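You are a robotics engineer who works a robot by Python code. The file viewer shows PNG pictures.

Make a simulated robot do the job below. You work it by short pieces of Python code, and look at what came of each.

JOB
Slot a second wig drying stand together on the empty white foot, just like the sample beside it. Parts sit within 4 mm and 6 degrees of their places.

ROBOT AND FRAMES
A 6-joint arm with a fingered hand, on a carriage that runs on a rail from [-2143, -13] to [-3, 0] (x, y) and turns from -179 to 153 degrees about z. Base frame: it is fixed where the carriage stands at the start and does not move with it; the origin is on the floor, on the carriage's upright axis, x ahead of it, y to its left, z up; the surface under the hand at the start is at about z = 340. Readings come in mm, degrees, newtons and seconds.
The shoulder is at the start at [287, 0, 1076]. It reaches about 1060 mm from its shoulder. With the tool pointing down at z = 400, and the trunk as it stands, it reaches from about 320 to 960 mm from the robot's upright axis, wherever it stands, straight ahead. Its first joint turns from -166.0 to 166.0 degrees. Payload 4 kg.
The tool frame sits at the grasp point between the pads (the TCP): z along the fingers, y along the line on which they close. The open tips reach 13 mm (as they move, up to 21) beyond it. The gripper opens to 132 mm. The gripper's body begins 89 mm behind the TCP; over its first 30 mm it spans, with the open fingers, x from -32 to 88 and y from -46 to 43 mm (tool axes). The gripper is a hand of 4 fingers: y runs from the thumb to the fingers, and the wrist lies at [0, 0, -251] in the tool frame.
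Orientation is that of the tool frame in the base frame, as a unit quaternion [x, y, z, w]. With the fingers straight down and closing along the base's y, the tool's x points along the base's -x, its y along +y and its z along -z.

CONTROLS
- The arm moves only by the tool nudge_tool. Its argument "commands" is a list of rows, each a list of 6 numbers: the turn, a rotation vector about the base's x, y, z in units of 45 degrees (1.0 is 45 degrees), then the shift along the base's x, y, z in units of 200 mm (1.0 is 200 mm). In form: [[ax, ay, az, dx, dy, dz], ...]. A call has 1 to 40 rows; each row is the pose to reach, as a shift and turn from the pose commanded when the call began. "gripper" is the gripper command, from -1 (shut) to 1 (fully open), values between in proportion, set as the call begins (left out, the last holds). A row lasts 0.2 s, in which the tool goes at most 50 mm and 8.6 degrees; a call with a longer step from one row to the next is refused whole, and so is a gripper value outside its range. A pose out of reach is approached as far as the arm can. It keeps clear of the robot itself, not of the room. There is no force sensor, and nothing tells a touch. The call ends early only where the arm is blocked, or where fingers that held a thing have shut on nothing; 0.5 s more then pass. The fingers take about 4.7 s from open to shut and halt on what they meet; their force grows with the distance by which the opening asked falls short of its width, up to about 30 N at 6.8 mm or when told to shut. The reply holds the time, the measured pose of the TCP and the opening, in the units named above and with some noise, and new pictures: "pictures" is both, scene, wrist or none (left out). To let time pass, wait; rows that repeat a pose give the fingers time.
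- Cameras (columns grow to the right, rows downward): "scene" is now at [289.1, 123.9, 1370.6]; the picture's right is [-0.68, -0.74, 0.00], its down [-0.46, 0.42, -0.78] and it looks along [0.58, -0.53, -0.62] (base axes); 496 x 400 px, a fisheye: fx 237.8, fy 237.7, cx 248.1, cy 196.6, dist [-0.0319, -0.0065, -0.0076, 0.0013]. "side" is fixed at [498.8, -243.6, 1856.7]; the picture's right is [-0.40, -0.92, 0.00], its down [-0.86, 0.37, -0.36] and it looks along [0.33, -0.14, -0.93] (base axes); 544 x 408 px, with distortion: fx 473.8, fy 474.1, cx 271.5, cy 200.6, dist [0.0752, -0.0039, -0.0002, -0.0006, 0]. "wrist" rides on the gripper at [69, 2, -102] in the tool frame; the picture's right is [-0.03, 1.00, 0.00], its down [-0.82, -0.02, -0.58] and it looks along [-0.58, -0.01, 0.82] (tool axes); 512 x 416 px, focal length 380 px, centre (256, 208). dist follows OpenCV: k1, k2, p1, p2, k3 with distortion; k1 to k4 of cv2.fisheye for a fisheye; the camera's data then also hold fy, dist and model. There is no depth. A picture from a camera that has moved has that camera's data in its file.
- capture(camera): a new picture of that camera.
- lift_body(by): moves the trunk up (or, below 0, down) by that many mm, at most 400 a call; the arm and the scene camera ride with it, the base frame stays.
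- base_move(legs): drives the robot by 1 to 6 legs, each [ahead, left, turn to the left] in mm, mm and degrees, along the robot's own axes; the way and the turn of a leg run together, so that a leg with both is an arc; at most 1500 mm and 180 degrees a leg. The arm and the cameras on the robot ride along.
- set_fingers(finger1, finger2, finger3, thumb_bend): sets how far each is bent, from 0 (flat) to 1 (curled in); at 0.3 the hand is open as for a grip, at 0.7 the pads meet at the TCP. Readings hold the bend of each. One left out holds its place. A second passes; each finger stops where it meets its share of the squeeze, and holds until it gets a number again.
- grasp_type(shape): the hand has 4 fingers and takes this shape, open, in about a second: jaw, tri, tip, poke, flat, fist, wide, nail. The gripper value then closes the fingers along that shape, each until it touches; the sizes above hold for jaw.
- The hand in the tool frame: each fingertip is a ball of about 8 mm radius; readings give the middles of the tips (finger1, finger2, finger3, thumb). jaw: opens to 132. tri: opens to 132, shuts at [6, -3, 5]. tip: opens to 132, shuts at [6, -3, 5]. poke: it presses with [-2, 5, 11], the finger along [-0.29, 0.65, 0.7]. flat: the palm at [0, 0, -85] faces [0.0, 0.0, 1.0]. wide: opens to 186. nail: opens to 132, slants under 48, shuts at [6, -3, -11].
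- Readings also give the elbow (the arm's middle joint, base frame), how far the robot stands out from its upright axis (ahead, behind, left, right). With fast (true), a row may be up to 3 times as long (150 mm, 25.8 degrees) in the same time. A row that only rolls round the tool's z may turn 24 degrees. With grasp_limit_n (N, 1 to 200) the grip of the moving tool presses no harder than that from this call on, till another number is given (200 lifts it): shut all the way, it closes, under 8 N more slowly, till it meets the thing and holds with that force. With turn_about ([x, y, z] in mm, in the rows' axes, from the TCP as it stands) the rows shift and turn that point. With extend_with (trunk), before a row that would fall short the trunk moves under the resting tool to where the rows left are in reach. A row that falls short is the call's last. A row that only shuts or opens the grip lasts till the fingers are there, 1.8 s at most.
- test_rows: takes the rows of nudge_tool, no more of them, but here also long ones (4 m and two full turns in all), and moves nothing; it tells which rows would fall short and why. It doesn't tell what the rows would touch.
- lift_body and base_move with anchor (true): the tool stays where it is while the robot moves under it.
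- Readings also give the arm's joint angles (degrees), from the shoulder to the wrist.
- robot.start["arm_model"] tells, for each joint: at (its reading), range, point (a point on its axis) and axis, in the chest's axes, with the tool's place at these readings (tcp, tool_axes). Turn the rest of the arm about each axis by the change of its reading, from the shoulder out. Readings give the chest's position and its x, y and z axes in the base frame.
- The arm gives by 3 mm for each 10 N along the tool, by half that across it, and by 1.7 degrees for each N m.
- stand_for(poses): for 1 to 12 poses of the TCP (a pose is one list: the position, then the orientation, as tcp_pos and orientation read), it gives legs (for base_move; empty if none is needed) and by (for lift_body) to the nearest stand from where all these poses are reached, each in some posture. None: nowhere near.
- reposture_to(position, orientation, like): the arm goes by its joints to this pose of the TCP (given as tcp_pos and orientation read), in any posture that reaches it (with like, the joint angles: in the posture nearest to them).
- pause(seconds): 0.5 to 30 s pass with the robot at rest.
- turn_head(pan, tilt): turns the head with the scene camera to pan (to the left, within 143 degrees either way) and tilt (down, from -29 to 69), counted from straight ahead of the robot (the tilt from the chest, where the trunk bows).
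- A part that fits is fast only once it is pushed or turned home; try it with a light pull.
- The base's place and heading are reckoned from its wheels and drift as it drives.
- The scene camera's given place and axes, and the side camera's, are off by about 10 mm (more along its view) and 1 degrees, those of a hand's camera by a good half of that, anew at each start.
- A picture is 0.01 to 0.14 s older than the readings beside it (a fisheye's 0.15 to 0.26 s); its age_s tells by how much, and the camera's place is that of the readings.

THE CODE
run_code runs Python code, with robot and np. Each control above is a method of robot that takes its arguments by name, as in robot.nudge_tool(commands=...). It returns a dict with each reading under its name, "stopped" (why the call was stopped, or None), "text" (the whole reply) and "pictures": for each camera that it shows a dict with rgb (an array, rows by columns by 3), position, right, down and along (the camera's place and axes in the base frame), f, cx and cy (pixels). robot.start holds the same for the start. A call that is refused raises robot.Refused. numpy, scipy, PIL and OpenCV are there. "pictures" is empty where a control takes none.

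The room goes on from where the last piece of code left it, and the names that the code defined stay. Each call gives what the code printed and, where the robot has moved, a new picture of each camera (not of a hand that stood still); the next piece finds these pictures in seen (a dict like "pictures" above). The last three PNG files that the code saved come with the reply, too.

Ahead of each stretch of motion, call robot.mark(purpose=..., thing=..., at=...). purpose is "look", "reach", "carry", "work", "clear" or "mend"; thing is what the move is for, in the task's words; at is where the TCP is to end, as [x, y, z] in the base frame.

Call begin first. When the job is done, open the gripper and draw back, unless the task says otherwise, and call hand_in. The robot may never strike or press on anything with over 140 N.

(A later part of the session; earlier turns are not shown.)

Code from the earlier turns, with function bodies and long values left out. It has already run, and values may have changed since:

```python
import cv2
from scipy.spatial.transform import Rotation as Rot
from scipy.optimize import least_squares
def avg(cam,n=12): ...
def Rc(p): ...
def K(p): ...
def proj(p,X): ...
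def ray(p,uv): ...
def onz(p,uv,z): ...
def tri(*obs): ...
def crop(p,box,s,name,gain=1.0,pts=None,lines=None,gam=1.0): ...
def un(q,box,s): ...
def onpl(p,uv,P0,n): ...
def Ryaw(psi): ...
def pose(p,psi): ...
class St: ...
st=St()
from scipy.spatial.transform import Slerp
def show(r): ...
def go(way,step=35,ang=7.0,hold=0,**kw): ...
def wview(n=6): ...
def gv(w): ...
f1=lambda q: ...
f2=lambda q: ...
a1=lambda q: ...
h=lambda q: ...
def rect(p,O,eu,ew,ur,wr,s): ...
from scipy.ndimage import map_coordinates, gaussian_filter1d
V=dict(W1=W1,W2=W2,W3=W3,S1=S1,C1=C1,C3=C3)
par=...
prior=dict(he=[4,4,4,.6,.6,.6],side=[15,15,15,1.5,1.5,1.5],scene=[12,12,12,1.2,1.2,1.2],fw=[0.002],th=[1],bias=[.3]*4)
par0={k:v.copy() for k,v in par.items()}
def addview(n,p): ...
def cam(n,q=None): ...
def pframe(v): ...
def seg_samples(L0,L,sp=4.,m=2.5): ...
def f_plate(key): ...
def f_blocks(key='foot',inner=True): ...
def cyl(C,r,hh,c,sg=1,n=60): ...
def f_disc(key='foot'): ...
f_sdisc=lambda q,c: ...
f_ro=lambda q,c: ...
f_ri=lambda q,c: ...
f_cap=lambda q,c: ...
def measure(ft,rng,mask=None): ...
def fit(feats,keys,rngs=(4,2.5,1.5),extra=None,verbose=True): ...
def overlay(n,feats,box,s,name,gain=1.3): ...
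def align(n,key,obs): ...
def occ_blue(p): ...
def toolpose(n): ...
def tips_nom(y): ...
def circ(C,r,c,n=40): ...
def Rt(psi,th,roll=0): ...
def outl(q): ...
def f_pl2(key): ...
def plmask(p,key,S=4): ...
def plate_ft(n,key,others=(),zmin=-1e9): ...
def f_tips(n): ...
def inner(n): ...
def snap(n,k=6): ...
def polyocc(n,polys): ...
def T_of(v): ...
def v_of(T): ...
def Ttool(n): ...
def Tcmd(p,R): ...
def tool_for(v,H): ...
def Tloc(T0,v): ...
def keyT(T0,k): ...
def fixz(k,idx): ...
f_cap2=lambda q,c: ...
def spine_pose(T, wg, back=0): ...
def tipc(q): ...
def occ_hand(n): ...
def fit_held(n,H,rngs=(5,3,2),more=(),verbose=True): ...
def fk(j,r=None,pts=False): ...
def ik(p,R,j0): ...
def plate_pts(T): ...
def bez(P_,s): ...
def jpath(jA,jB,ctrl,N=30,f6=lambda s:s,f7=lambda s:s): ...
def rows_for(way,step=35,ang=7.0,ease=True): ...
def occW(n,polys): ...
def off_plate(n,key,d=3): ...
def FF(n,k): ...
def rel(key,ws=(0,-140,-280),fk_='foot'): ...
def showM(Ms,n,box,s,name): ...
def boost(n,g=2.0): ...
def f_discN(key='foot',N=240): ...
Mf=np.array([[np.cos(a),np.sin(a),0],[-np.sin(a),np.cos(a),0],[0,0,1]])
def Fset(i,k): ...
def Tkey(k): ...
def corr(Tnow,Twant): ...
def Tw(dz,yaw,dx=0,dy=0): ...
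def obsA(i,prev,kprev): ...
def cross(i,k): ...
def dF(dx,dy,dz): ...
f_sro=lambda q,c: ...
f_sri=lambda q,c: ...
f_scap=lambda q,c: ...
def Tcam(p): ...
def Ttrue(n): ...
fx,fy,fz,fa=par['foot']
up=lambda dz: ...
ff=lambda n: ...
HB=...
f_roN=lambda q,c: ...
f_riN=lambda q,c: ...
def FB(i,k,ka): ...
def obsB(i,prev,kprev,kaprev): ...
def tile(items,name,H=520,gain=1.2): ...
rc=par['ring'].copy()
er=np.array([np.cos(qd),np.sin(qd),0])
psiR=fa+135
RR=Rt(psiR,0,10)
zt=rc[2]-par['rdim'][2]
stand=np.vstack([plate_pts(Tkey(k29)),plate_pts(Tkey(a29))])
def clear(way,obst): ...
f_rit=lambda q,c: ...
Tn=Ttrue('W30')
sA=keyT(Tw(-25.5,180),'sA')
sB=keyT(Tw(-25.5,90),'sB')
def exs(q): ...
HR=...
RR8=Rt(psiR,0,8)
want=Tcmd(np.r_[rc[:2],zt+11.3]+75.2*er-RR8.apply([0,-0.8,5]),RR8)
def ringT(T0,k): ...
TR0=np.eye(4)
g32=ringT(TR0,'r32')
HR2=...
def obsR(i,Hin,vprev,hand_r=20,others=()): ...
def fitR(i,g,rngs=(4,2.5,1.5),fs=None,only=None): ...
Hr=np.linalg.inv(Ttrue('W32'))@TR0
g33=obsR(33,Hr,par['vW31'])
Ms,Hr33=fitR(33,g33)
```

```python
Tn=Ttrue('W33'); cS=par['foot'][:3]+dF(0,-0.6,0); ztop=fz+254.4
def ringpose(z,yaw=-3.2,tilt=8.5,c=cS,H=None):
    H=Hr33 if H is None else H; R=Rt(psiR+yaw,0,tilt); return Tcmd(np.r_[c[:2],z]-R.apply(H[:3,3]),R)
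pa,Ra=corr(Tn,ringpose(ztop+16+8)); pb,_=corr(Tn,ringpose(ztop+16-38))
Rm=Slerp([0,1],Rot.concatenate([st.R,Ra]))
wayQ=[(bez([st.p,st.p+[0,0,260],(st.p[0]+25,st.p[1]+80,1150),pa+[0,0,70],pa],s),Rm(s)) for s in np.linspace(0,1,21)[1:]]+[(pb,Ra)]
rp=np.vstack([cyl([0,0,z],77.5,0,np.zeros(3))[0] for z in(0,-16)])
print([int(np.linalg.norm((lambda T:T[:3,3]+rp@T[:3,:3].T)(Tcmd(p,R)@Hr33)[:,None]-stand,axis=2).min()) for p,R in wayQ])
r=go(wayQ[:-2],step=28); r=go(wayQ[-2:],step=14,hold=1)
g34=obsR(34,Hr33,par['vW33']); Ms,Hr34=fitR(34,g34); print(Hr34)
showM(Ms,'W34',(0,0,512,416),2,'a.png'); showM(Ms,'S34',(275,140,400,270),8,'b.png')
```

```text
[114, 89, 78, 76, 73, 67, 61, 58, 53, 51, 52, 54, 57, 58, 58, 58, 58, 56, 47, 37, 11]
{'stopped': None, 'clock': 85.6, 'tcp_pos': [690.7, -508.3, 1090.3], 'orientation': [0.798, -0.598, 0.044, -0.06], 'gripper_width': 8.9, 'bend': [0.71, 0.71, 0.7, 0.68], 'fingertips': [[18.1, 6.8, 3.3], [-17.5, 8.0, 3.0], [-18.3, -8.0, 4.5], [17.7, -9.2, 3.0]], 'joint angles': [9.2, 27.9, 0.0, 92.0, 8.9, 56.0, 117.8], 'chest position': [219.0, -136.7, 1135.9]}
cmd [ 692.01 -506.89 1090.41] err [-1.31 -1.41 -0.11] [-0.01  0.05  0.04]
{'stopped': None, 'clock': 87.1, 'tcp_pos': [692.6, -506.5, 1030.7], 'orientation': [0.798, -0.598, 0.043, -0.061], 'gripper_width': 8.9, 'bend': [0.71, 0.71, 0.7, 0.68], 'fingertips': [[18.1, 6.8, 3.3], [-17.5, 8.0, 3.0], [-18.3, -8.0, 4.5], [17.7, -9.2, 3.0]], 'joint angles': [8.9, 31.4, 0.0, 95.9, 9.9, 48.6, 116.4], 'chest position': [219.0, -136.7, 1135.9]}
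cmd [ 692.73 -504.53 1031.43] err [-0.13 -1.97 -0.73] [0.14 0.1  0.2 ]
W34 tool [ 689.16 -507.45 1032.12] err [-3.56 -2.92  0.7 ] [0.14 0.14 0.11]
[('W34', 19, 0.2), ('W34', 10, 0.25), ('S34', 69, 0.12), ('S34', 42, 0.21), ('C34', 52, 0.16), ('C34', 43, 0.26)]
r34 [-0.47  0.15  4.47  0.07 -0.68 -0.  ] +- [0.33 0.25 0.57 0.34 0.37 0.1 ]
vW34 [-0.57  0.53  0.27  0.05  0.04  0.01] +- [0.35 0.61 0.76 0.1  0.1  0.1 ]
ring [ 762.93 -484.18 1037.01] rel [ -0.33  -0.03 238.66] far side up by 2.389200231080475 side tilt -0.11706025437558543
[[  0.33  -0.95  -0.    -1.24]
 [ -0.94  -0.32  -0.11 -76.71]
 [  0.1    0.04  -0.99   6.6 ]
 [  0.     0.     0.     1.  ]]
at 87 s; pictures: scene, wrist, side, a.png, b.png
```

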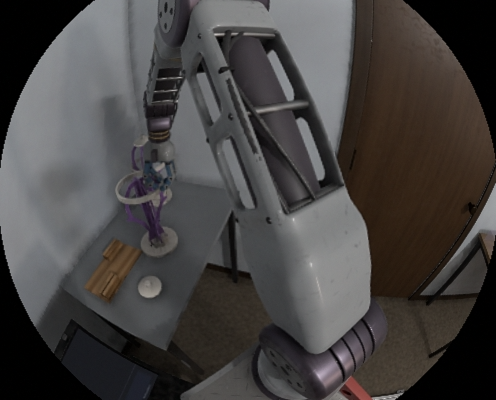

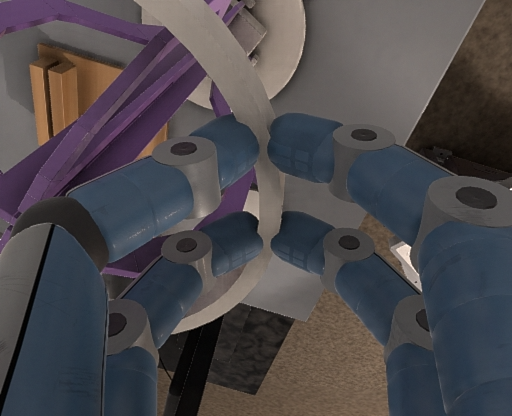

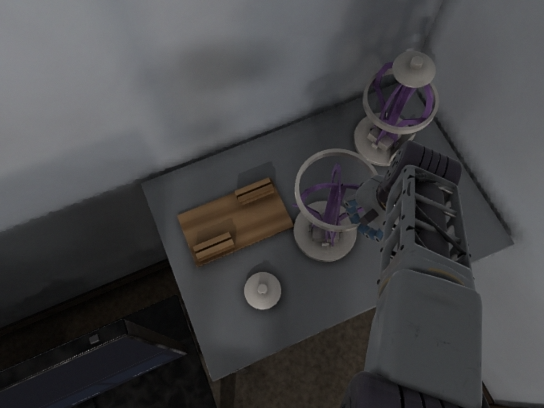

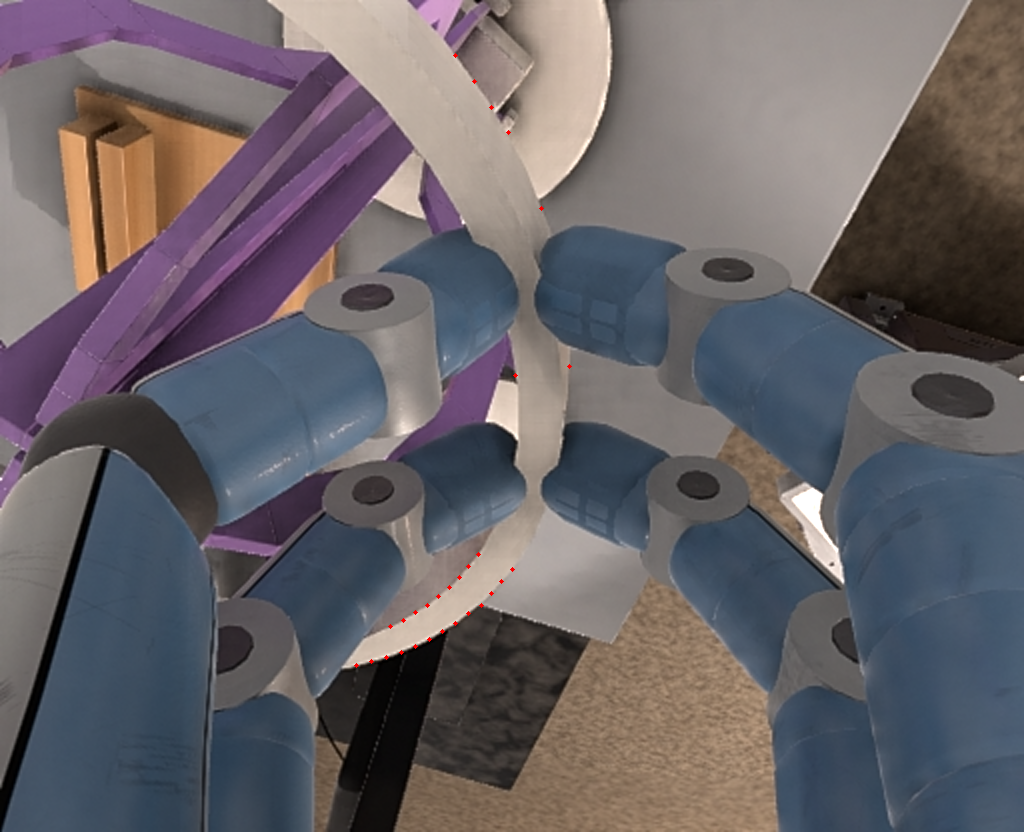

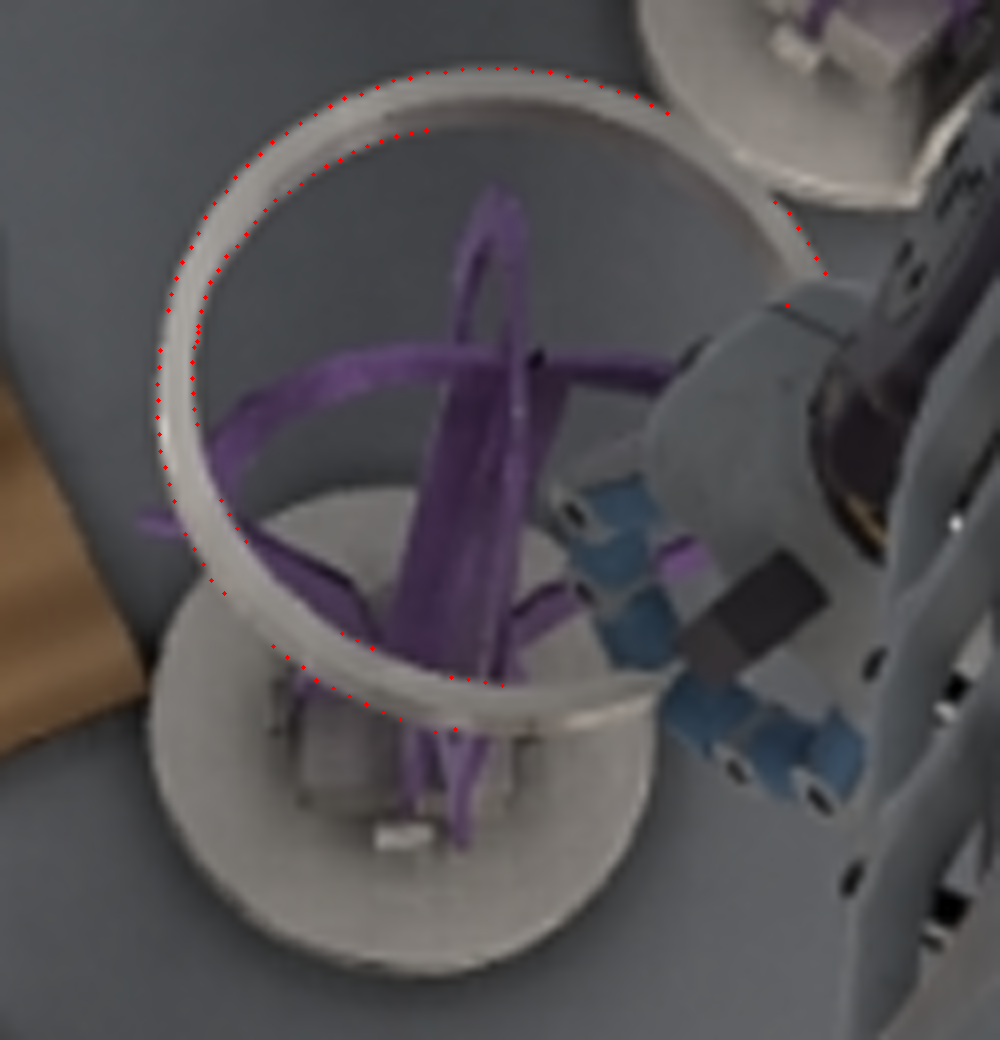

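```python
import copy
def standF(W):
    V[W+'b']=V[W]
    ringpoly=np.array([(122,0),(165,35),(205,80),(226,120),(285,120),(262,55),(218,0)],np.float32)
    def nr(X,uv): return np.array([cv2.pointPolygonTest(ringpoly,(float(a),float(b)),False)<0 and b<210 for a,b in np.clip(uv,-1e4,1e4)])
    out=[]
    for k,o in((sA,sB),(sB,sA)):
        ft=plate_ft(W,k,[o],802); out.append(ft[:3]+((lambda f:(lambda X,uv:f(X,uv)&nr(X,uv)))(ft[3]),))
    return out+[(W,f_discN(),'L',nr)]
W='W34'; t=toolpose(W)[0]; far=lambda X,uv:(np.linalg.norm(X-t,axis=1)>55); prior['vW34']=[3,3,3,.1,.1,.1]
fit(standF(W),['vW34'],(6,3,2))
V[W]['L2']=V[W]['rgbf'][...,1]*2
Fs=standF(W)+[(W,g34['o'],'L'),(W,g34['it'],'L2',lambda X,uv:(uv[:,1]>35))]+[(n,g34[x],'L',far) for n in('S34','C34') for x in 'oi']
Ms=fit(Fs,['r34','vW34'],(4,2,1.5),extra=lambda q:q['r34'][5:]*10); T=g34['T']();print(T[:3,3],Mf@(T[:3,3]-par['foot'][:3]),np.degrees(T[:3,2]@er))
showM(Ms,'W34',(0,0,512,416),2,'a.png')
Tn=Ttrue('W34')
for x in(29,-29): print(Mf@((Tn@[x,-46.5,-43,1])[:3]-par['foot'][:3]))
```

```text
[('W34', 13, 0.14), ('W34', 112, 0.23), ('W34', 61, 0.17)]
vW34 [-0.52 -0.68  0.27 -0.1  -0.06 -0.08] +- [0.2  0.35 0.35 0.05 0.04 0.06]
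[('W34', 15, 0.15), ('W34', 112, 0.23), ('W34', 61, 0.18), ('W34', 18, 0.19), ('W34', 18, 0.2), ('S34', 69, 0.11), ('S34', 42, 0.14), ('C34', 52, 0.23), ('C34', 43, 0.25)]
r34 [-0.18 -0.08  3.86  0.4  -0.66  0.  ] +- [0.17 0.15 0.29 0.2  0.28 0.1 ]
vW34 [-0.51 -0.4  -0.02 -0.06 -0.06 -0.07] +- [0.17 0.33 0.32 0.04 0.04 0.06]
[ 763.22 -484.41 1036.4 ] [  0.03  -0.11 238.05] 2.478108923926259
[ -7.02 -48.05 283.04]
[-45.87  -4.99 283.36]
at 87 s; pictures: a.png
```

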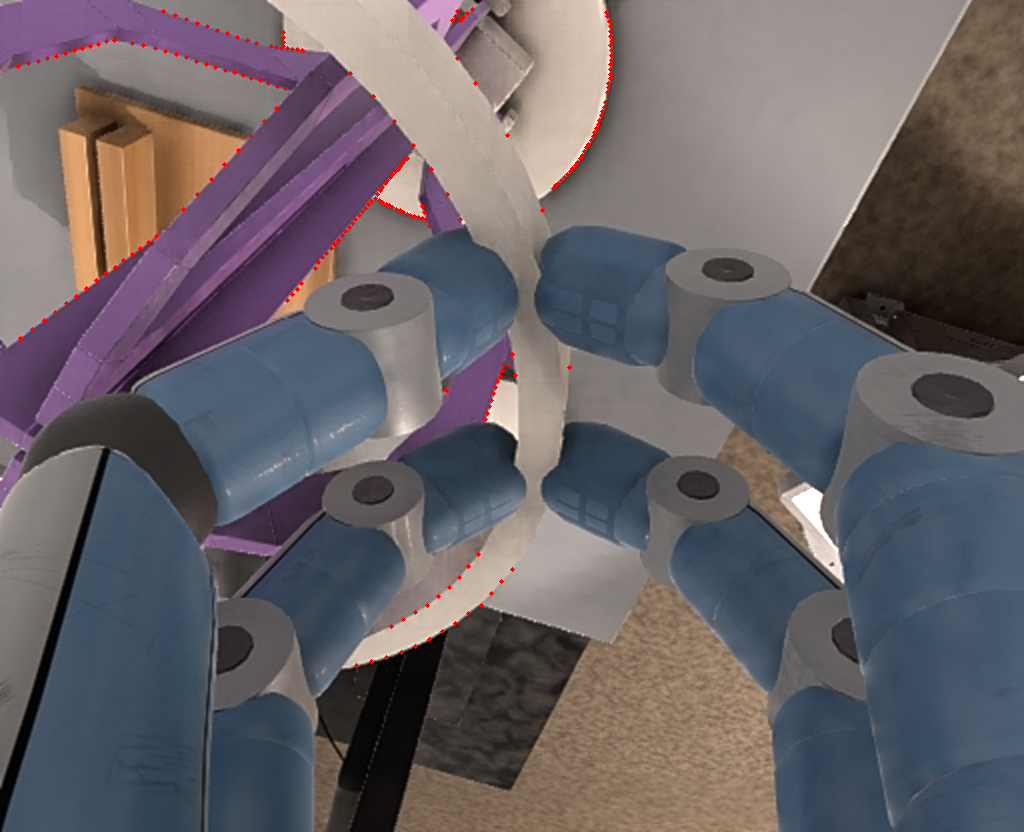

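```python
T=g34['T'](); Tw_=T.copy(); Tw_[:3,:3]=Rot.from_euler('z',1.5,degrees=True).as_matrix()@T[:3,:3]
c2=par['foot'][:3]+dF(-0.3,-0.8,0)
def at(z): X=Tw_.copy(); X[:3,3]=[c2[0],c2[1],z]; return corr(T,X)
r=go([at(1020),at(956)],step=7,hold=1)
g35=obsR(35,np.linalg.inv(Ttrue('W34'))@T,par['vW34']); Ms,Hr35=fitR(35,g35,(3,2,1.5))
crop(V['S35'],(275,140,400,270),8,'b.png',1.6)
```

```text
{'stopped': None, 'clock': 90.0, 'tcp_pos': [693.0, -507.5, 952.5], 'orientation': [0.804, -0.59, 0.044, -0.059], 'gripper_width': 8.8, 'bend': [0.71, 0.71, 0.7, 0.68], 'fingertips': [[18.1, 6.8, 3.3], [-17.5, 8.0, 3.0], [-18.3, -8.0, 4.5], [17.7, -9.2, 3.0]], 'joint angles': [8.9, 37.9, 0.0, 98.7, 11.2, 39.5, 113.1], 'chest position': [219.0, -136.7, 1135.9]}
cmd [ 692.68 -506.84  951.02] err [ 0.32 -0.66  1.48] [-0.19  0.11 -0.17]
W35 tool [ 690.9  -508.95  952.54] err [-1.78 -2.11  1.51] [-0.26  0.18 -0.17]
[('W35', 9, 0.28), ('W35', 17, 0.25), ('S35', 62, 0.12), ('S35', 47, 0.12), ('C35', 37, 0.13), ('C35', 27, 0.13)]
r35 [-1.28 -0.28 -1.01  0.12  0.35  0.  ] +- [0.34 0.26 0.62 0.27 0.38 0.1 ]
vW35 [ 0.8  -0.68  0.47 -0.04 -0.04 -0.07] +- [0.37 0.63 0.8  0.1  0.1  0.1 ]
ring [ 763.17 -484.61  955.6 ] rel [  0.07  -0.31 157.25] far side up by 2.023748784346489 side tilt 0.11869538267668037
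at 90 s; pictures: scene, wrist, side, b.png
```

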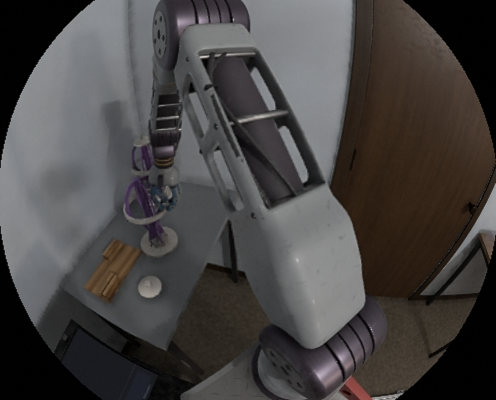

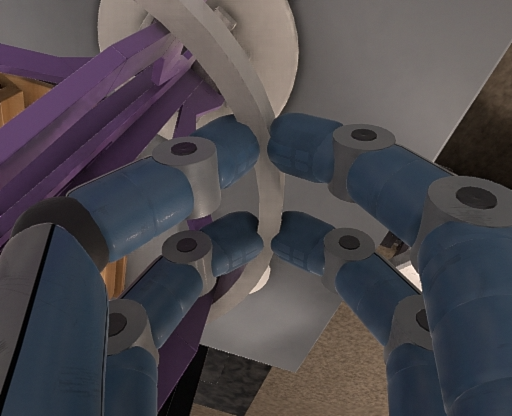

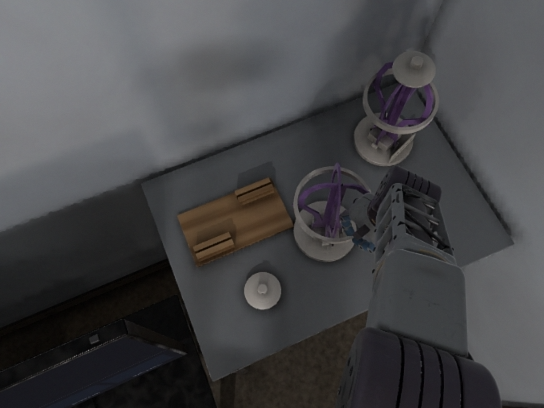

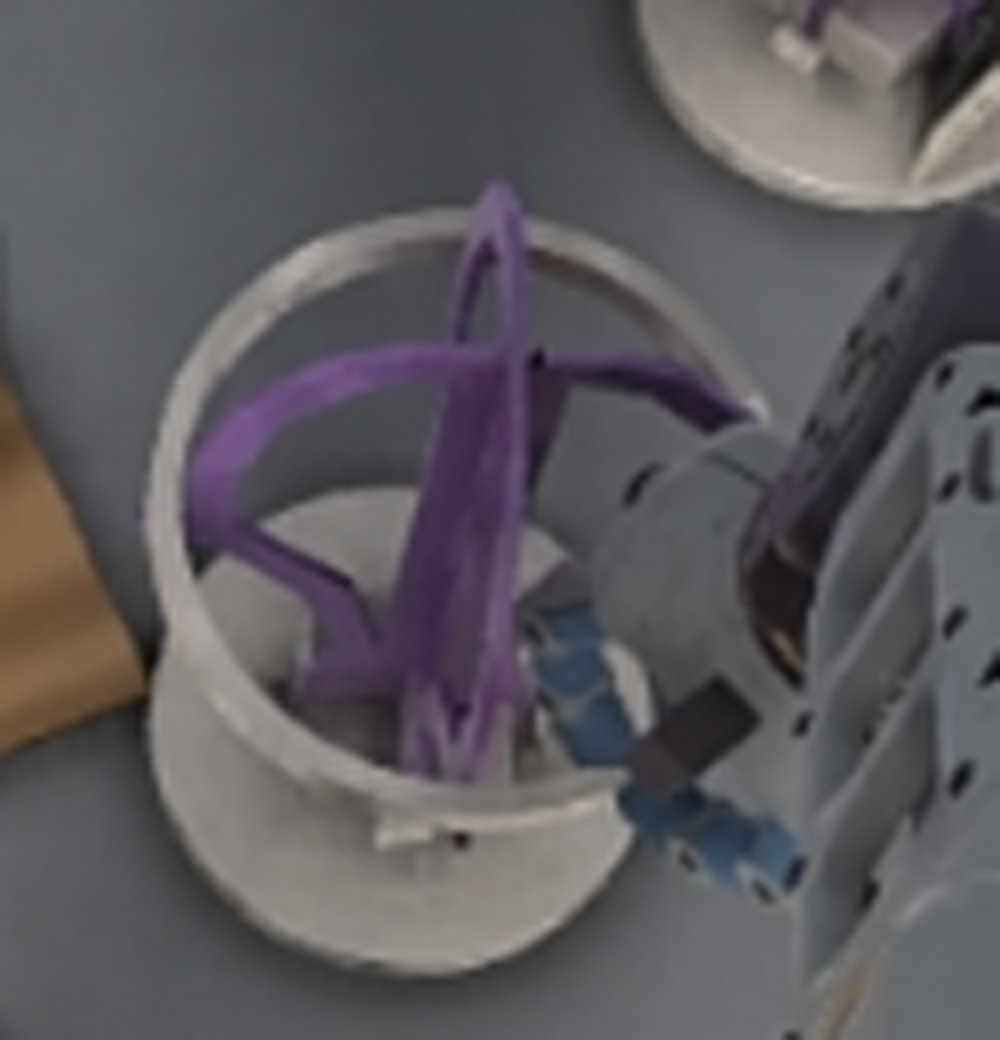

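```python
robot.mark(purpose="clear",thing="white ring",at=[float(x) for x in st.p+45*er+[0,0,28]])
r=go([(st.p,st.R)],gripper=gv(17),hold=3)
p0=st.p.copy(); Rc_=Rt(psiR-1.7,0,12)
out=[(p0+[0,0,10]+0.5*er,Rc_),(p0+[0,0,24]+3*er,Rc_),(p0+[0,0,28]+50*er,Rt(psiR-5,0,8))]
r=go(out,step=10)
cc=par['cap2'][:3].copy(); az=60; ea=np.array([np.cos(np.radians(az)),np.sin(np.radians(az)),0])
pL=np.r_[cc[:2],803]-100*ea; RL=Rt(az,-52)
Rm=Slerp([0,1],Rot.concatenate([st.R,RL])); wayC=[(bez([st.p,(600,-500,970),(610,-425,850),pL],s),Rm(s)) for s in np.linspace(0,1,13)[1:]]
standR=np.vstack([stand,cyl([763,-484.5,954],82,0,np.zeros(3))[0],cyl([763,-484.5,938],82,0,np.zeros(3))[0]])
print(clear(wayC,standR)); j=st.last['joint angles']
for p,R in wayC[::2]+wayC[-1:]: j,e=ik(p,R,j); print(j.round(),round(e,2))
print(robot.test_rows(commands=rows_for(wayC,28,7)[0])['text'])
addview('S36',avg('side',12)); addview('C36',avg('scene')); par['vC36']=par['vC9'].copy()
g36=ringT(g35['T'](),'r36'); fit([(n,g36[x],'L') for n in('S36','C36') for x in 'oi'],['r36'],(2.5,1.5),extra=lambda q:q['r36'][5:]*10); print(g36['T']())
```

```text
{'stopped': None, 'clock': 91.8, 'tcp_pos': [693.0, -507.5, 952.4], 'orientation': [0.804, -0.59, 0.044, -0.059], 'gripper_width': 16.2, 'bend': [0.65, 0.65, 0.65, 0.65], 'fingertips': [[17.4, 16.0, 4.9], [-18.0, 15.8, 4.0], [-17.6, -16.2, 5.2], [18.2, -15.3, 5.2]], 'joint angles': [8.9, 37.8, 0.0, 98.7, 11.3, 39.4, 113.0], 'chest position': [219.1, -136.7, 1135.9]}
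cmd [ 692.68 -506.84  951.02] err [ 0.32 -0.66  1.38] [-0.19  0.11 -0.17]
{'stopped': None, 'clock': 93.9, 'tcp_pos': [646.2, -523.9, 979.1], 'orientation': [0.788, -0.612, 0.045, -0.055], 'gripper_width': 16.4, 'bend': [0.65, 0.65, 0.65, 0.66], 'fingertips': [[17.4, 16.0, 4.9], [-18.0, 15.8, 4.0], [-17.6, -16.2, 5.2], [18.3, -16.0, 6.7]], 'joint angles': [13.2, 33.0, 0.0, 102.8, 10.7, 40.5, 112.6], 'chest position': [219.1, -136.7, 1135.9]}
cmd [ 645.47 -523.3   979.02] err [ 0.73 -0.6   0.08] [-0.16 -0.19  0.1 ]
[27, 29, 32, 34, 26, 23, 24, 26, 38, 42, 50, 55]
[ 15.  34.   0. 103.  14.  43. 112.] 0.0
[ 17.  36.   0. 104.  22.  47. 111.] 0.0
[ 19.  40.   0. 105.  30.  50. 110.] 0.0
[ 20.  45.   0. 106.  38.  51. 109.] 0.0
[ 20.  51.   0. 106.  47.  53. 107.] 0.0
[ 20.  57.   0. 106.  55.  57. 106.] 0.0
[ 20.  60.   0. 105.  59.  59. 106.] 0.0
every row is in reach
fingertips at the last pose, as now bent (base frame): [[621.0, -377.0, 786.0], [633.0, -358.0, 814.0], [660.0, -374.0, 814.0], [650.0, -392.0, 785.0]]
[('S36', 66, 0.09), ('S36', 57, 0.12), ('C36', 45, 0.13), ('C36', 32, 0.15)]
r36 [ 0.19  0.41 -1.27 -0.78  1.7  -0.  ] +- [0.3  0.28 0.66 0.44 0.4  0.1 ]
[[   1.      0.03   -0.    763.36]
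 [  -0.03    1.     -0.   -484.21]
 [   0.      0.      1.    954.33]
 [   0.      0.      0.      1.  ]]
at 94 s; pictures: scene, wrist, side
```

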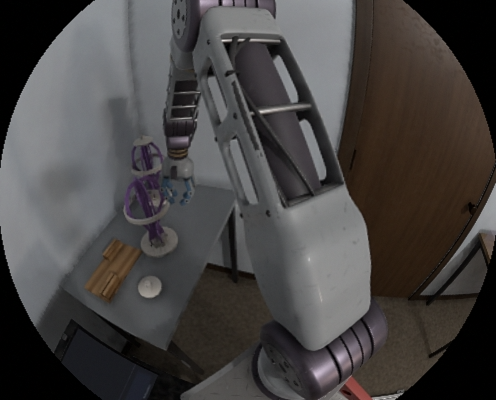

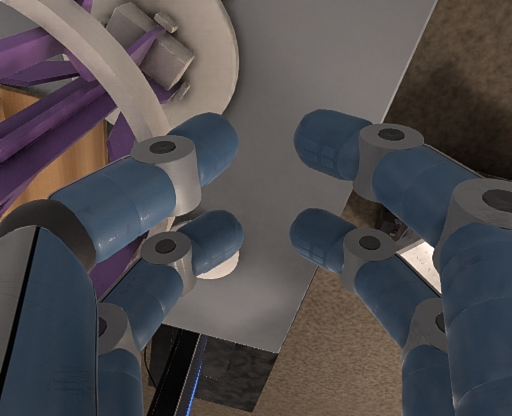

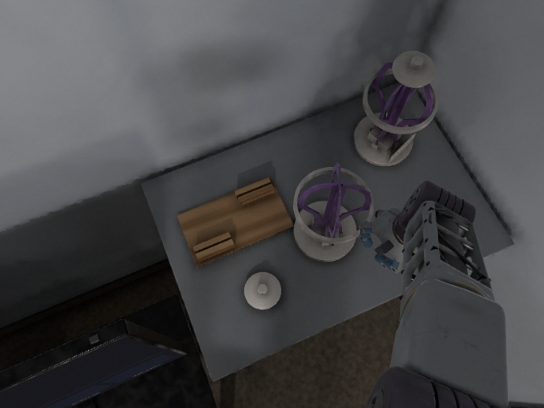

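```python
az=54; ea=np.array([np.cos(np.radians(az)),np.sin(np.radians(az)),0])
pL=np.r_[cc[:2],803]-100*ea; RL=Rt(az,-52)
Rm=Slerp([0,1],Rot.concatenate([st.R,RL])); wayC=[(bez([st.p,(570,-520,970),(585,-425,850),pL],s),Rm(s)) for s in np.linspace(0,1,13)[1:]]
print(clear(wayC,standR))
robot.mark(purpose="look",thing="underside of the white cap",at=[float(x) for x in pL])
r=go(wayC,step=25,ang=7,gripper=gv(56),hold=1)
snap('W37',12)
overlay('W37',[('W37',f_cap2,'L')],(170,110,360,230),7,'a.png',1.2); crop(V['W37'],(180,140,350,215),9,'b.png',1.5,gam=0.7)
```

```text
[32, 40, 47, 53, 48, 43, 44, 46, 52, 62, 67, 73]
{'stopped': None, 'clock': 96.9, 'tcp_pos': [629.5, -374.0, 804.8], 'orientation': [-0.408, 0.802, 0.198, 0.389], 'gripper_width': 55.8, 'bend': [0.53, 0.53, 0.53, 0.53], 'fingertips': [[18.4, 36.2, 6.0], [-17.3, 36.0, 5.0], [-18.1, -36.2, 4.7], [17.9, -35.8, 4.8]], 'joint angles': [21.2, 58.8, 0.0, 110.4, 65.3, 55.8, 102.7], 'chest position': [219.1, -136.7, 1135.9]}
cmd [ 630.01 -372.08  803.  ] err [-0.51 -1.92  1.8 ] [-0.19  0.15 -0.07]
W37 tool [ 628.78 -373.06  803.72] err [-1.23 -0.97  0.72] [ 0.04  0.24 -0.14]
at 97 s; pictures: scene, wrist, side, a.png, b.png
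```

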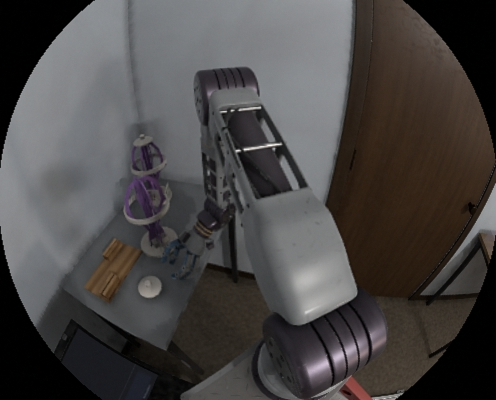

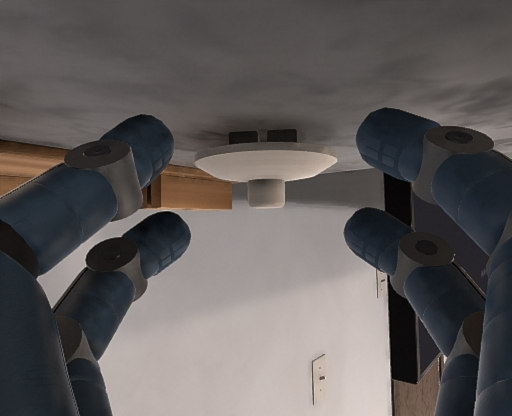

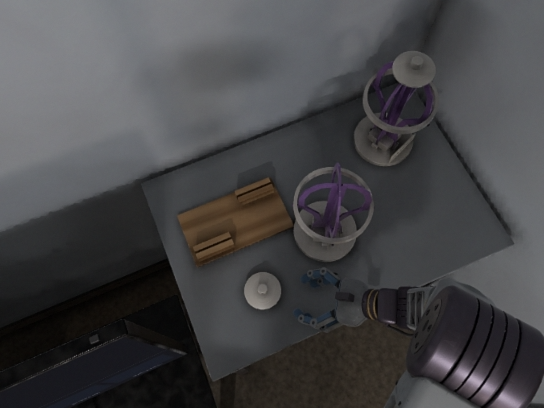

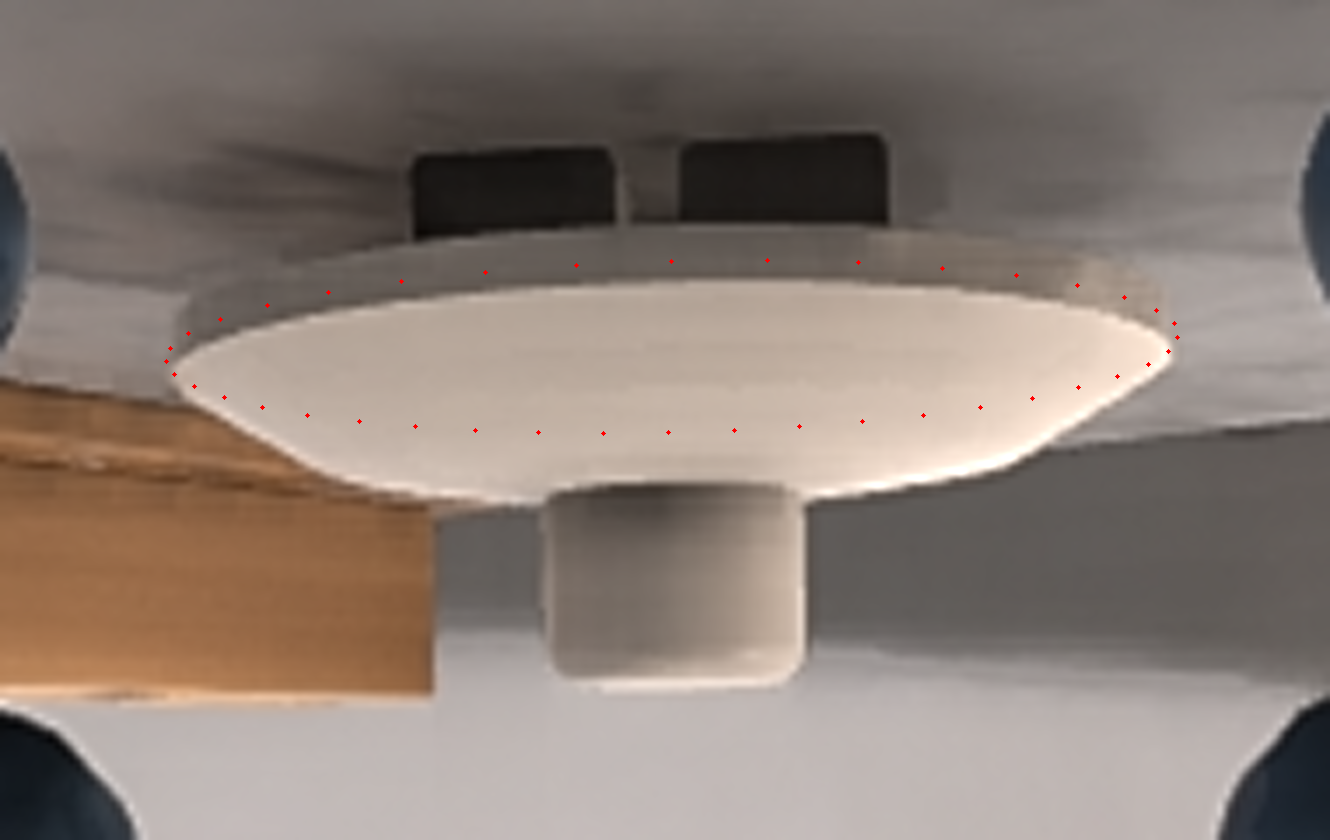

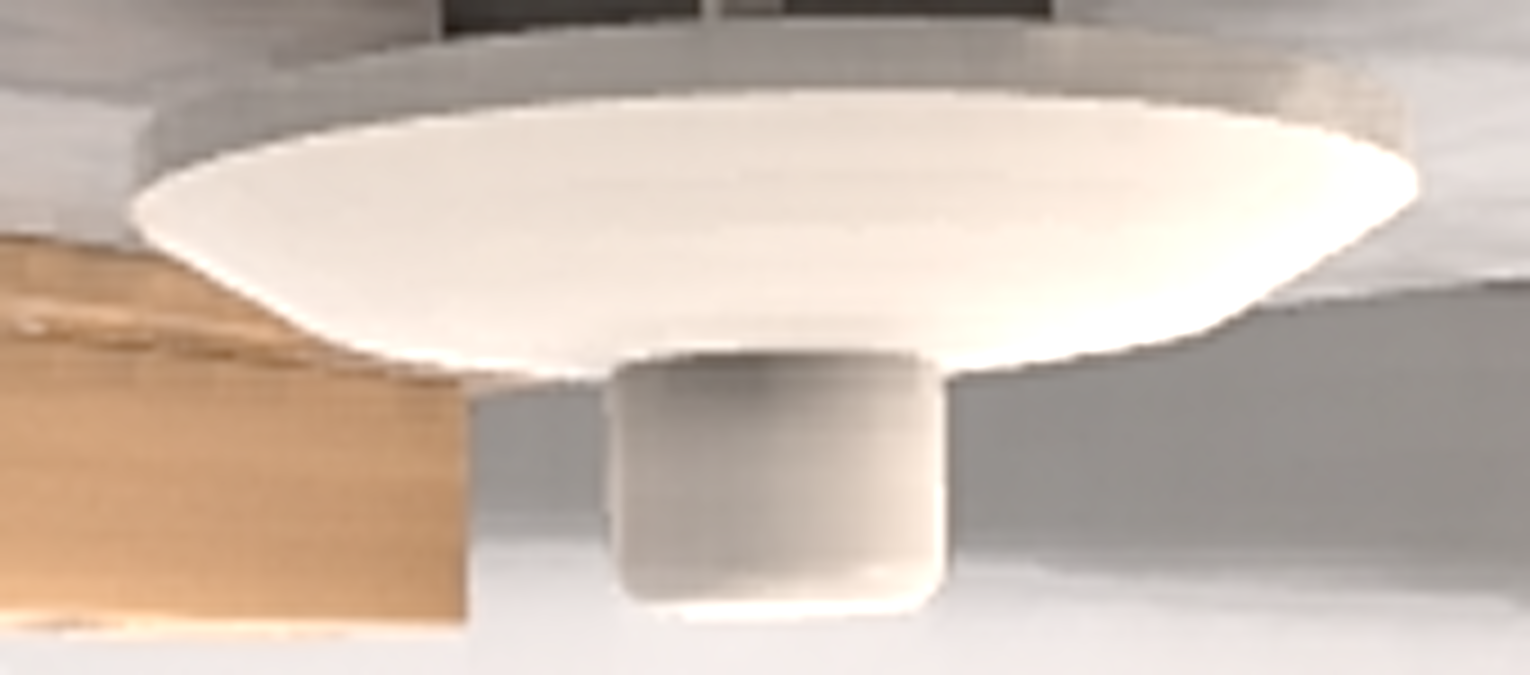

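```python
p37=avg('wrist',40); V['W37']['rgbf']=p37['rgbf']; V['W37']['L']=p37['rgbf'].mean(2)
crop(V['W37'],(215,118,320,156),14,'a.png',2.6,gam=0.8)
np.set_printoptions(linewidth=250,precision=0)
L=V['W37']['L']; print(L[136:140,224:310].mean(0)); 
np.set_printoptions(linewidth=150,precision=2)
rows_=[]
for c in list(range(233,255,2))+list(range(270,294,2)):
    s=np.arange(124,138,.05); I=map_coordinates(L,[s,0*s+c],order=1); g=gaussian_filter1d(I,12,order=1); rows_.append((c,s[np.argmin(g)]))
rows_=np.array(rows_); print(rows_.T, np.polyfit(rows_[:,0],rows_[:,1],1)*100)
```

```text
[49. 49. 49. 50. 40. 19. 19. 20. 21. 21. 22. 22. 22. 23. 22. 22. 22. 21. 22. 22. 22. 22. 22. 22. 21. 21. 21. 22. 23. 23. 23. 23. 23. 29. 69. 62. 51. 49. 50. 51. 51. 52. 51. 27. 24. 24. 24. 23. 23. 23. 23. 23. 23. 23. 23. 23. 23. 24. 24. 23. 23. 24.
 24. 24. 24. 24. 24. 24. 25. 24. 24. 23. 29. 70. 68. 67. 67. 67. 68. 68. 69. 74. 81. 81. 81. 82.]
[[233.   235.   237.   239.   241.   243.   245.   247.   249.   251.   253.   270.   272.   274.   276.   278.   280.   282.   284.   286.   288.
  290.   292.  ]
 [131.5  131.35 131.45 131.2  130.85 130.75 130.7  130.6  130.6  130.55 130.5  129.55 129.55 129.5  129.5  129.35 129.2  129.05 128.75 128.7  128.6
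  128.55 128.55]] [   -4.93 14290.63]
at 97 s; pictures: a.png
```

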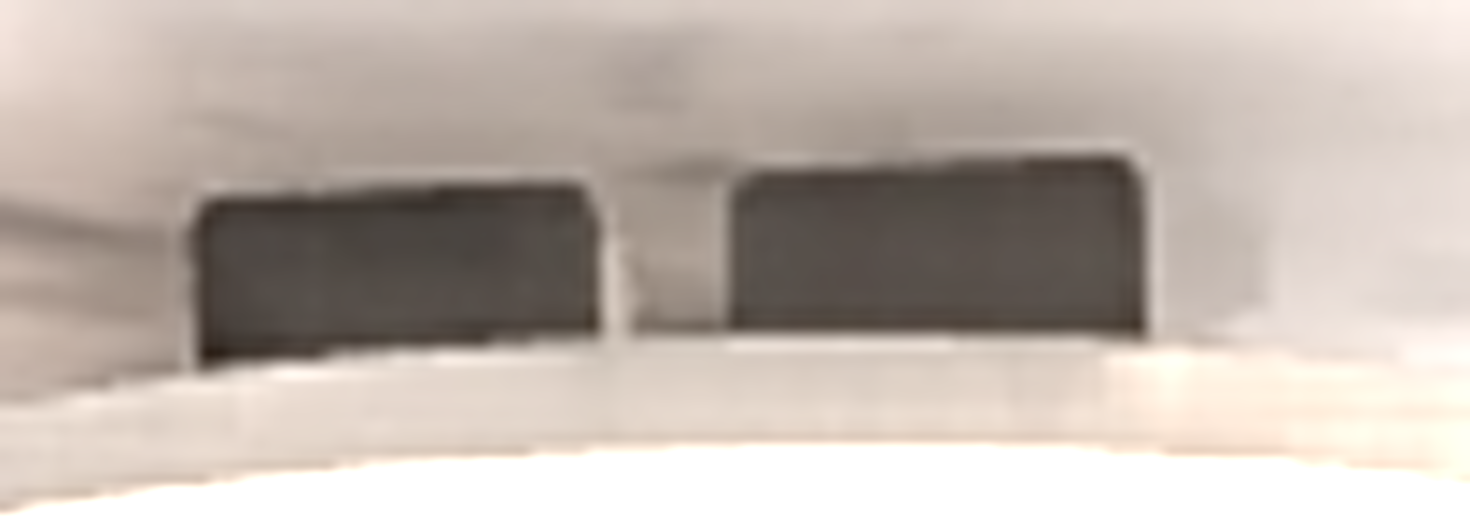

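```python
p=cam('W37'); o=p['position']; print(o)
def edge(c0,rows,rng=3):
    out=[]
    for r_ in rows:
        s=np.arange(c0-rng-2,c0+rng+2,.05); I=map_coordinates(L,[0*s+r_,s],order=1); g=np.abs(gaussian_filter1d(I,12,order=1)); g[np.abs(s-c0)>rng]=0; out.append((s[np.argmax(g)],r_))
    return np.array(out)
azi=lambda uv:np.degrees(np.arctan2(*ray(p,uv)[1::-1]))
kl=edge(247.5,range(184,198));kr=edge(285,range(184,198)); rl=edge(194.3,range(159,163)); rr=edge(337,range(156,160))
print(kl[:,0],kr[:,0],rl[:,0],rr[:,0])
A_=[np.mean([azi(x) for x in e]) for e in(kl,kr,rl,rr)]; D=np.linalg.norm(cc[:2]-o[:2]); print(A_,'knob az',np.mean(A_[:2]),'rim az',np.mean(A_[2:]),'D',D,'knob r',D*np.sin(np.radians(A_[1]-A_[0])/2),'rim r',D*np.sin(np.radians(A_[3]-A_[2])/2))
E_=np.array([azi((c,137.5)) for c in(228.25,257.4,266.6,296.45)])
for a0 in(np.mean(A_[:2]),np.mean(A_[2:])):
    C_=D*np.array([np.cos(np.radians(a0)),np.sin(np.radians(a0))])
    def res(x):
        e=np.array([np.cos(np.radians(x[0])),np.sin(np.radians(x[0]))]);g=np.array([-e[1],e[0]]); Q=C_-x[1]*e+np.array([-x[1],-x[2],x[2],x[1]])[:,None]*g
        return np.degrees(np.arctan2(Q[:,1],Q[:,0]))-E_
    s=least_squares(res,[58,18,2.6]); print(s.x,s.fun,C_+o[:2])
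Q=np.array([onz(p,x,761) for x in rows_]); d=np.linalg.svd(Q-Q.mean(0))[2][0]; print('bottom edge dir',np.degrees(np.arctan2(d[1],d[0]))%90,Q.mean(0))
for nm,uv,dd in(('knobtop',(266,207.5),0),('knob base',(266,178.5),-11),('rim top',(266,149.7),-42),('rim bot',(266,141.7),-42),('blk bot',(262,130),-18)):
    d=ray(p,uv); print(nm,o[2]+d[2]/np.linalg.norm(d[:2])*(D+dd))
```

```text
[ 557.49 -474.53  812.28]
[246.4  246.45 247.   247.1  247.1  247.1  247.1  247.   246.95 246.85 246.85 246.85 246.85 247.4 ] [284.55 284.55 284.55 284.55 284.55 284.55 284.5  284.5  284.5  284.5  284.6  284.6  284.6  284.6 ] [197.25 196.8  195.35 194.35] [334.  334.7 336.2 336.7]
[np.float64(51.53445342714401), np.float64(57.2114803547942), np.float64(43.96086401332843), np.float64(64.87302252012911)] knob az 54.3729668909691 rim az 54.41694326672877 D 225.5123889689376 knob r 11.167631253488127 rim r 40.92638221446859
[58.64 18.77  2.53] [-0.  0.  0. -0.] [ 688.86 -291.23]
[59.19 18.78  2.53] [-0.  0.  0. -0.] [ 688.72 -291.13]
bottom edge dir 59.43891525308891 [ 677.21 -309.05  761.  ]
knobtop 802.1886842762809
knob base 786.2393873929054
rim top 775.9415281002221
rim bot 772.0191418346077
blk bot 760.1922415906174
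at 97 s; pictures: none, as the robot has not moved
```

```python
capyaw=58.9; kc=np.array([688.85,-291.2,795.5]); psiC=fa+45-(fa+90-capyaw); RC=Rt(psiC,0)
pK=kc-RC.apply([6,-3.8,5])
robot.mark(purpose="reach",thing="white cap",at=[float(x) for x in pK])
r=robot.grasp_type(shape='tri'); show(r); st.last=r
Rm=Slerp([0,1],Rot.concatenate([st.R,RC])); wayK=[(bez([st.p,st.p+[0,30,50],pK+[-15,-15,70],pK+[0,0,32]],s),Rm(s)) for s in np.linspace(0,1,13)[1:]]
print(clear(wayK,standR))
r=go(wayK,step=18,ang=4.5,gripper=gv(36),hold=2)
snap('W38')
```

```text
{'stopped': None, 'clock': 97.8, 'tcp_pos': [629.4, -374.1, 804.9], 'orientation': [-0.407, 0.802, 0.198, 0.39], 'gripper_width': 131.3, 'bend': [0.3, 0.3, 0.3, 0.31], 'fingertips': [[18.1, 72.8, 6.5], [-17.3, 73.0, 5.5], [-17.4, -73.1, 6.3], [18.0, -74.6, 5.6]], 'joint angles': [21.2, 58.7, 0.0, 110.4, 65.3, 55.7, 102.6], 'chest position': [219.1, -136.7, 1135.9]}
[65, 59, 57, 56, 56, 58, 61, 64, 68, 72, 77, 82]
would fall short: row 12, 13, 14, 15, 16, 17, 18 (row 12: joint 6 at its end (1 is at the shoulder); short by 4.0 mm and 3.0 degrees; another posture of the arm reaches the last pose; with extend_with the robot looks for a place from which the rows are in reach)
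fingertips at the last pose, as now bent (base frame): [[659.0, -219.0, 827.0], [694.0, -212.0, 828.0], [729.0, -353.0, 827.0], [694.0, -363.0, 827.0]]
Traceback (most recent call last):
  File "code68", line 8, in <module>
    r=go(wayK,step=18,ang=4.5,gripper=gv(36),hold=2)
  File "code9", line 26, in go
    if 'every row is in reach' not in t['text']: print(t['text']); raise Exception('reach')
                                                                   ^^^^^^^^^^^^^^^^^^^^^^^^
Exception: reach
at 98 s; pictures: scene, wrist, side
```

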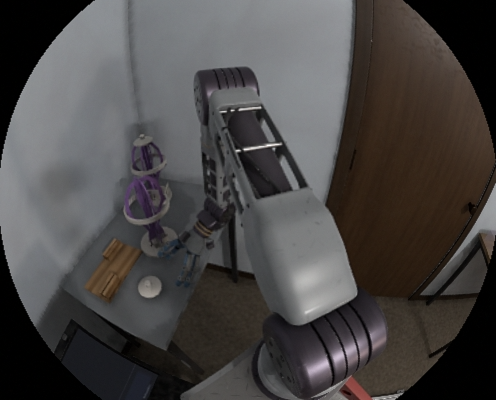

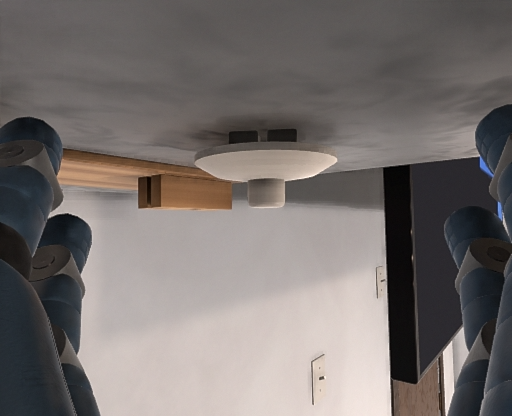

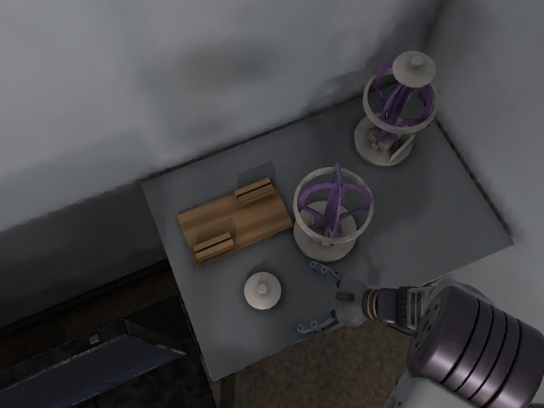

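```python
psiC=psiC+90; RC=Rt(psiC,0); pK=kc-RC.apply([6,-3.8,5])
robot.mark(purpose="reach",thing="white cap",at=[float(x) for x in pK])
Rm=Slerp([0,1],Rot.concatenate([st.R,RC])); wayK=[(bez([st.p,st.p+[-15,45,40],pK+[-30,5,60],pK+[0,0,32]],s),Rm(s)) for s in np.linspace(0,1,13)[1:]]
print(clear(wayK,standR))
assert min(clear(wayK,standR))>30
r=go(wayK,step=18,ang=4.5,gripper=gv(36),hold=2)
snap('W38')
```

```text
[66, 63, 64, 57, 53, 52, 56, 57, 51, 47, 44, 45]
{'stopped': None, 'clock': 101.8, 'tcp_pos': [683.4, -287.8, 833.1], 'orientation': [0.786, -0.619, -0.001, -0.001], 'gripper_width': 35.4, 'bend': [0.59, 0.59, 0.59, 0.59], 'fingertips': [[17.9, 26.5, 4.2], [-17.6, 25.9, 4.1], [-18.9, -26.4, 4.6], [17.9, -26.0, 6.3]], 'joint angles': [-14.3, 42.5, 0.0, 116.5, 0.0, 21.2, 148.6], 'chest position': [219.1, -136.7, 1135.9]}
cmd [ 683.72 -286.29  832.5 ] err [-0.32 -1.51  0.6 ] [ 0.16  0.02 -0.34]
W38 tool [ 681.63 -286.48  833.04] err [-2.09 -0.2   0.54] [ 0.06  0.24 -0.34]
at 102 s; pictures: scene, wrist, side
```

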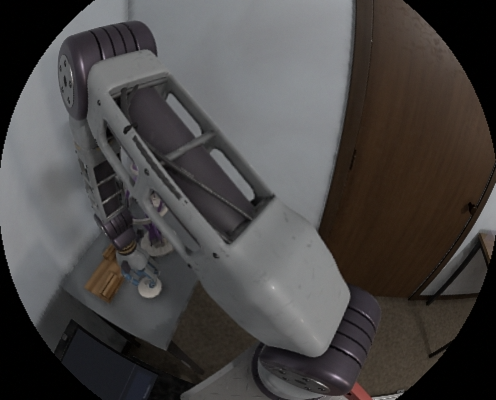

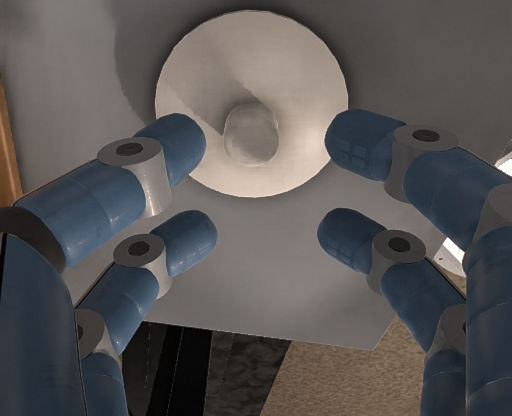

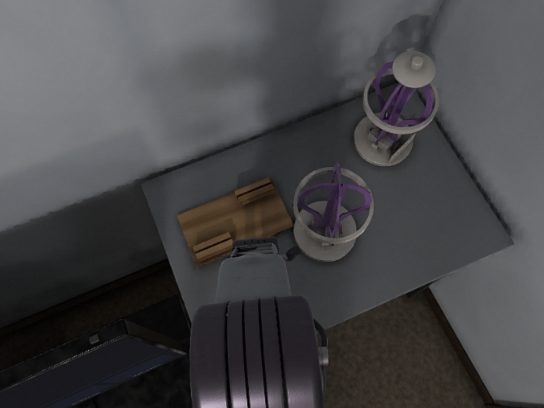

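```python
par['cr']=np.array([41.8]);par0['cr']=par['cr'].copy();prior['cr']=[.4]
def capT(T0,k):
    par.setdefault(k,np.zeros(6))
    def mk(z,rf,h,n):
        def f(q,c):
            T=Tloc(T0,q[k]); R=T[:3,:3]; X,Tt,N=cyl([0,0,z],rf(q),h,(c-T[:3,3])@R,1,n); return T[:3,3]+X@R.T,Tt@R.T,N@R.T
        return f
    return dict(o=mk(4,lambda q:q['cr'][0],4,160),T=lambda:Tloc(T0,par[k]),k=k)
TC0=np.eye(4);TC0[:3,:3]=Rot.from_euler('z',capyaw,degrees=True).as_matrix();TC0[:3,3]=[688.85,-291.2,772.3]; c38=capT(TC0,'c38')
occ_hand('W38'); V['W38']['L']*=2; prior['vW38']=[2,2,2,.12,.12,.12]
Ms=fit([('W38',c38['o'],'L')],['vW38','cr'],(6,3,2)); Tn=Ttrue('W38'); print(Tn[:3,3])
want=Tcmd(np.r_[kc[:2],796.7]-RC.apply([-18,-0.8,5]),RC)
robot.mark(purpose="reach",thing="white cap",at=[float(x) for x in want[:3,3]])
pw,Rw=corr(Tn,want)
r=go([(pw+[0,0,20],Rw),(pw,Rw)],step=9,hold=1)
snap('W39'); occ_hand('W39'); V['W39']['L']*=2; prior['vW39']=[2,2,2,.12,.12,.12]
Ms=fit([('W39',c38['o'],'L')],['vW39'],(6,3,2)); print(np.linalg.inv(Ttrue('W39'))@np.r_[kc[:2],796.7,1])
showM(Ms,'W39',(120,70,410,310),4,'a.png')
```

```text
[('W38', 120, 0.19)]
vW38 [ 0.4  -1.77 -0.06 -0.01  0.   -0.  ] +- [0.36 0.46 1.23 0.11 0.11 0.12]
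cr [41.88] +- [0.31]
[ 681.55 -288.    832.08]
{'stopped': None, 'clock': 103.5, 'tcp_pos': [695.7, -308.8, 803.4], 'orientation': [0.788, -0.616, 0.004, 0.0], 'gripper_width': 35.4, 'bend': [0.59, 0.59, 0.59, 0.59], 'fingertips': [[17.9, 26.5, 4.2], [-17.6, 25.9, 4.1], [-18.9, -26.4, 4.6], [17.9, -26.0, 6.3]], 'joint angles': [-12.3, 47.3, 0.0, 113.0, -0.3, 19.2, 146.4], 'chest position': [219.1, -136.7, 1135.9]}
cmd [ 694.56 -307.14  802.13] err [ 1.14 -1.66  1.27] [-0.21 -0.12 -0.27]
W39 tool [ 692.78 -309.72  802.71] err [-1.78 -2.58  0.58] [-0.1  -0.06 -0.24]
[('W39', 72, 0.09)]
vW39 [ 0.71 -0.94  1.4   0.02  0.   -0.  ] +- [0.34 0.34 0.21 0.11 0.11 0.12]
[-18.92  -1.36   4.22   1.  ]
at 104 s; pictures: scene, wrist, side, a.png
```

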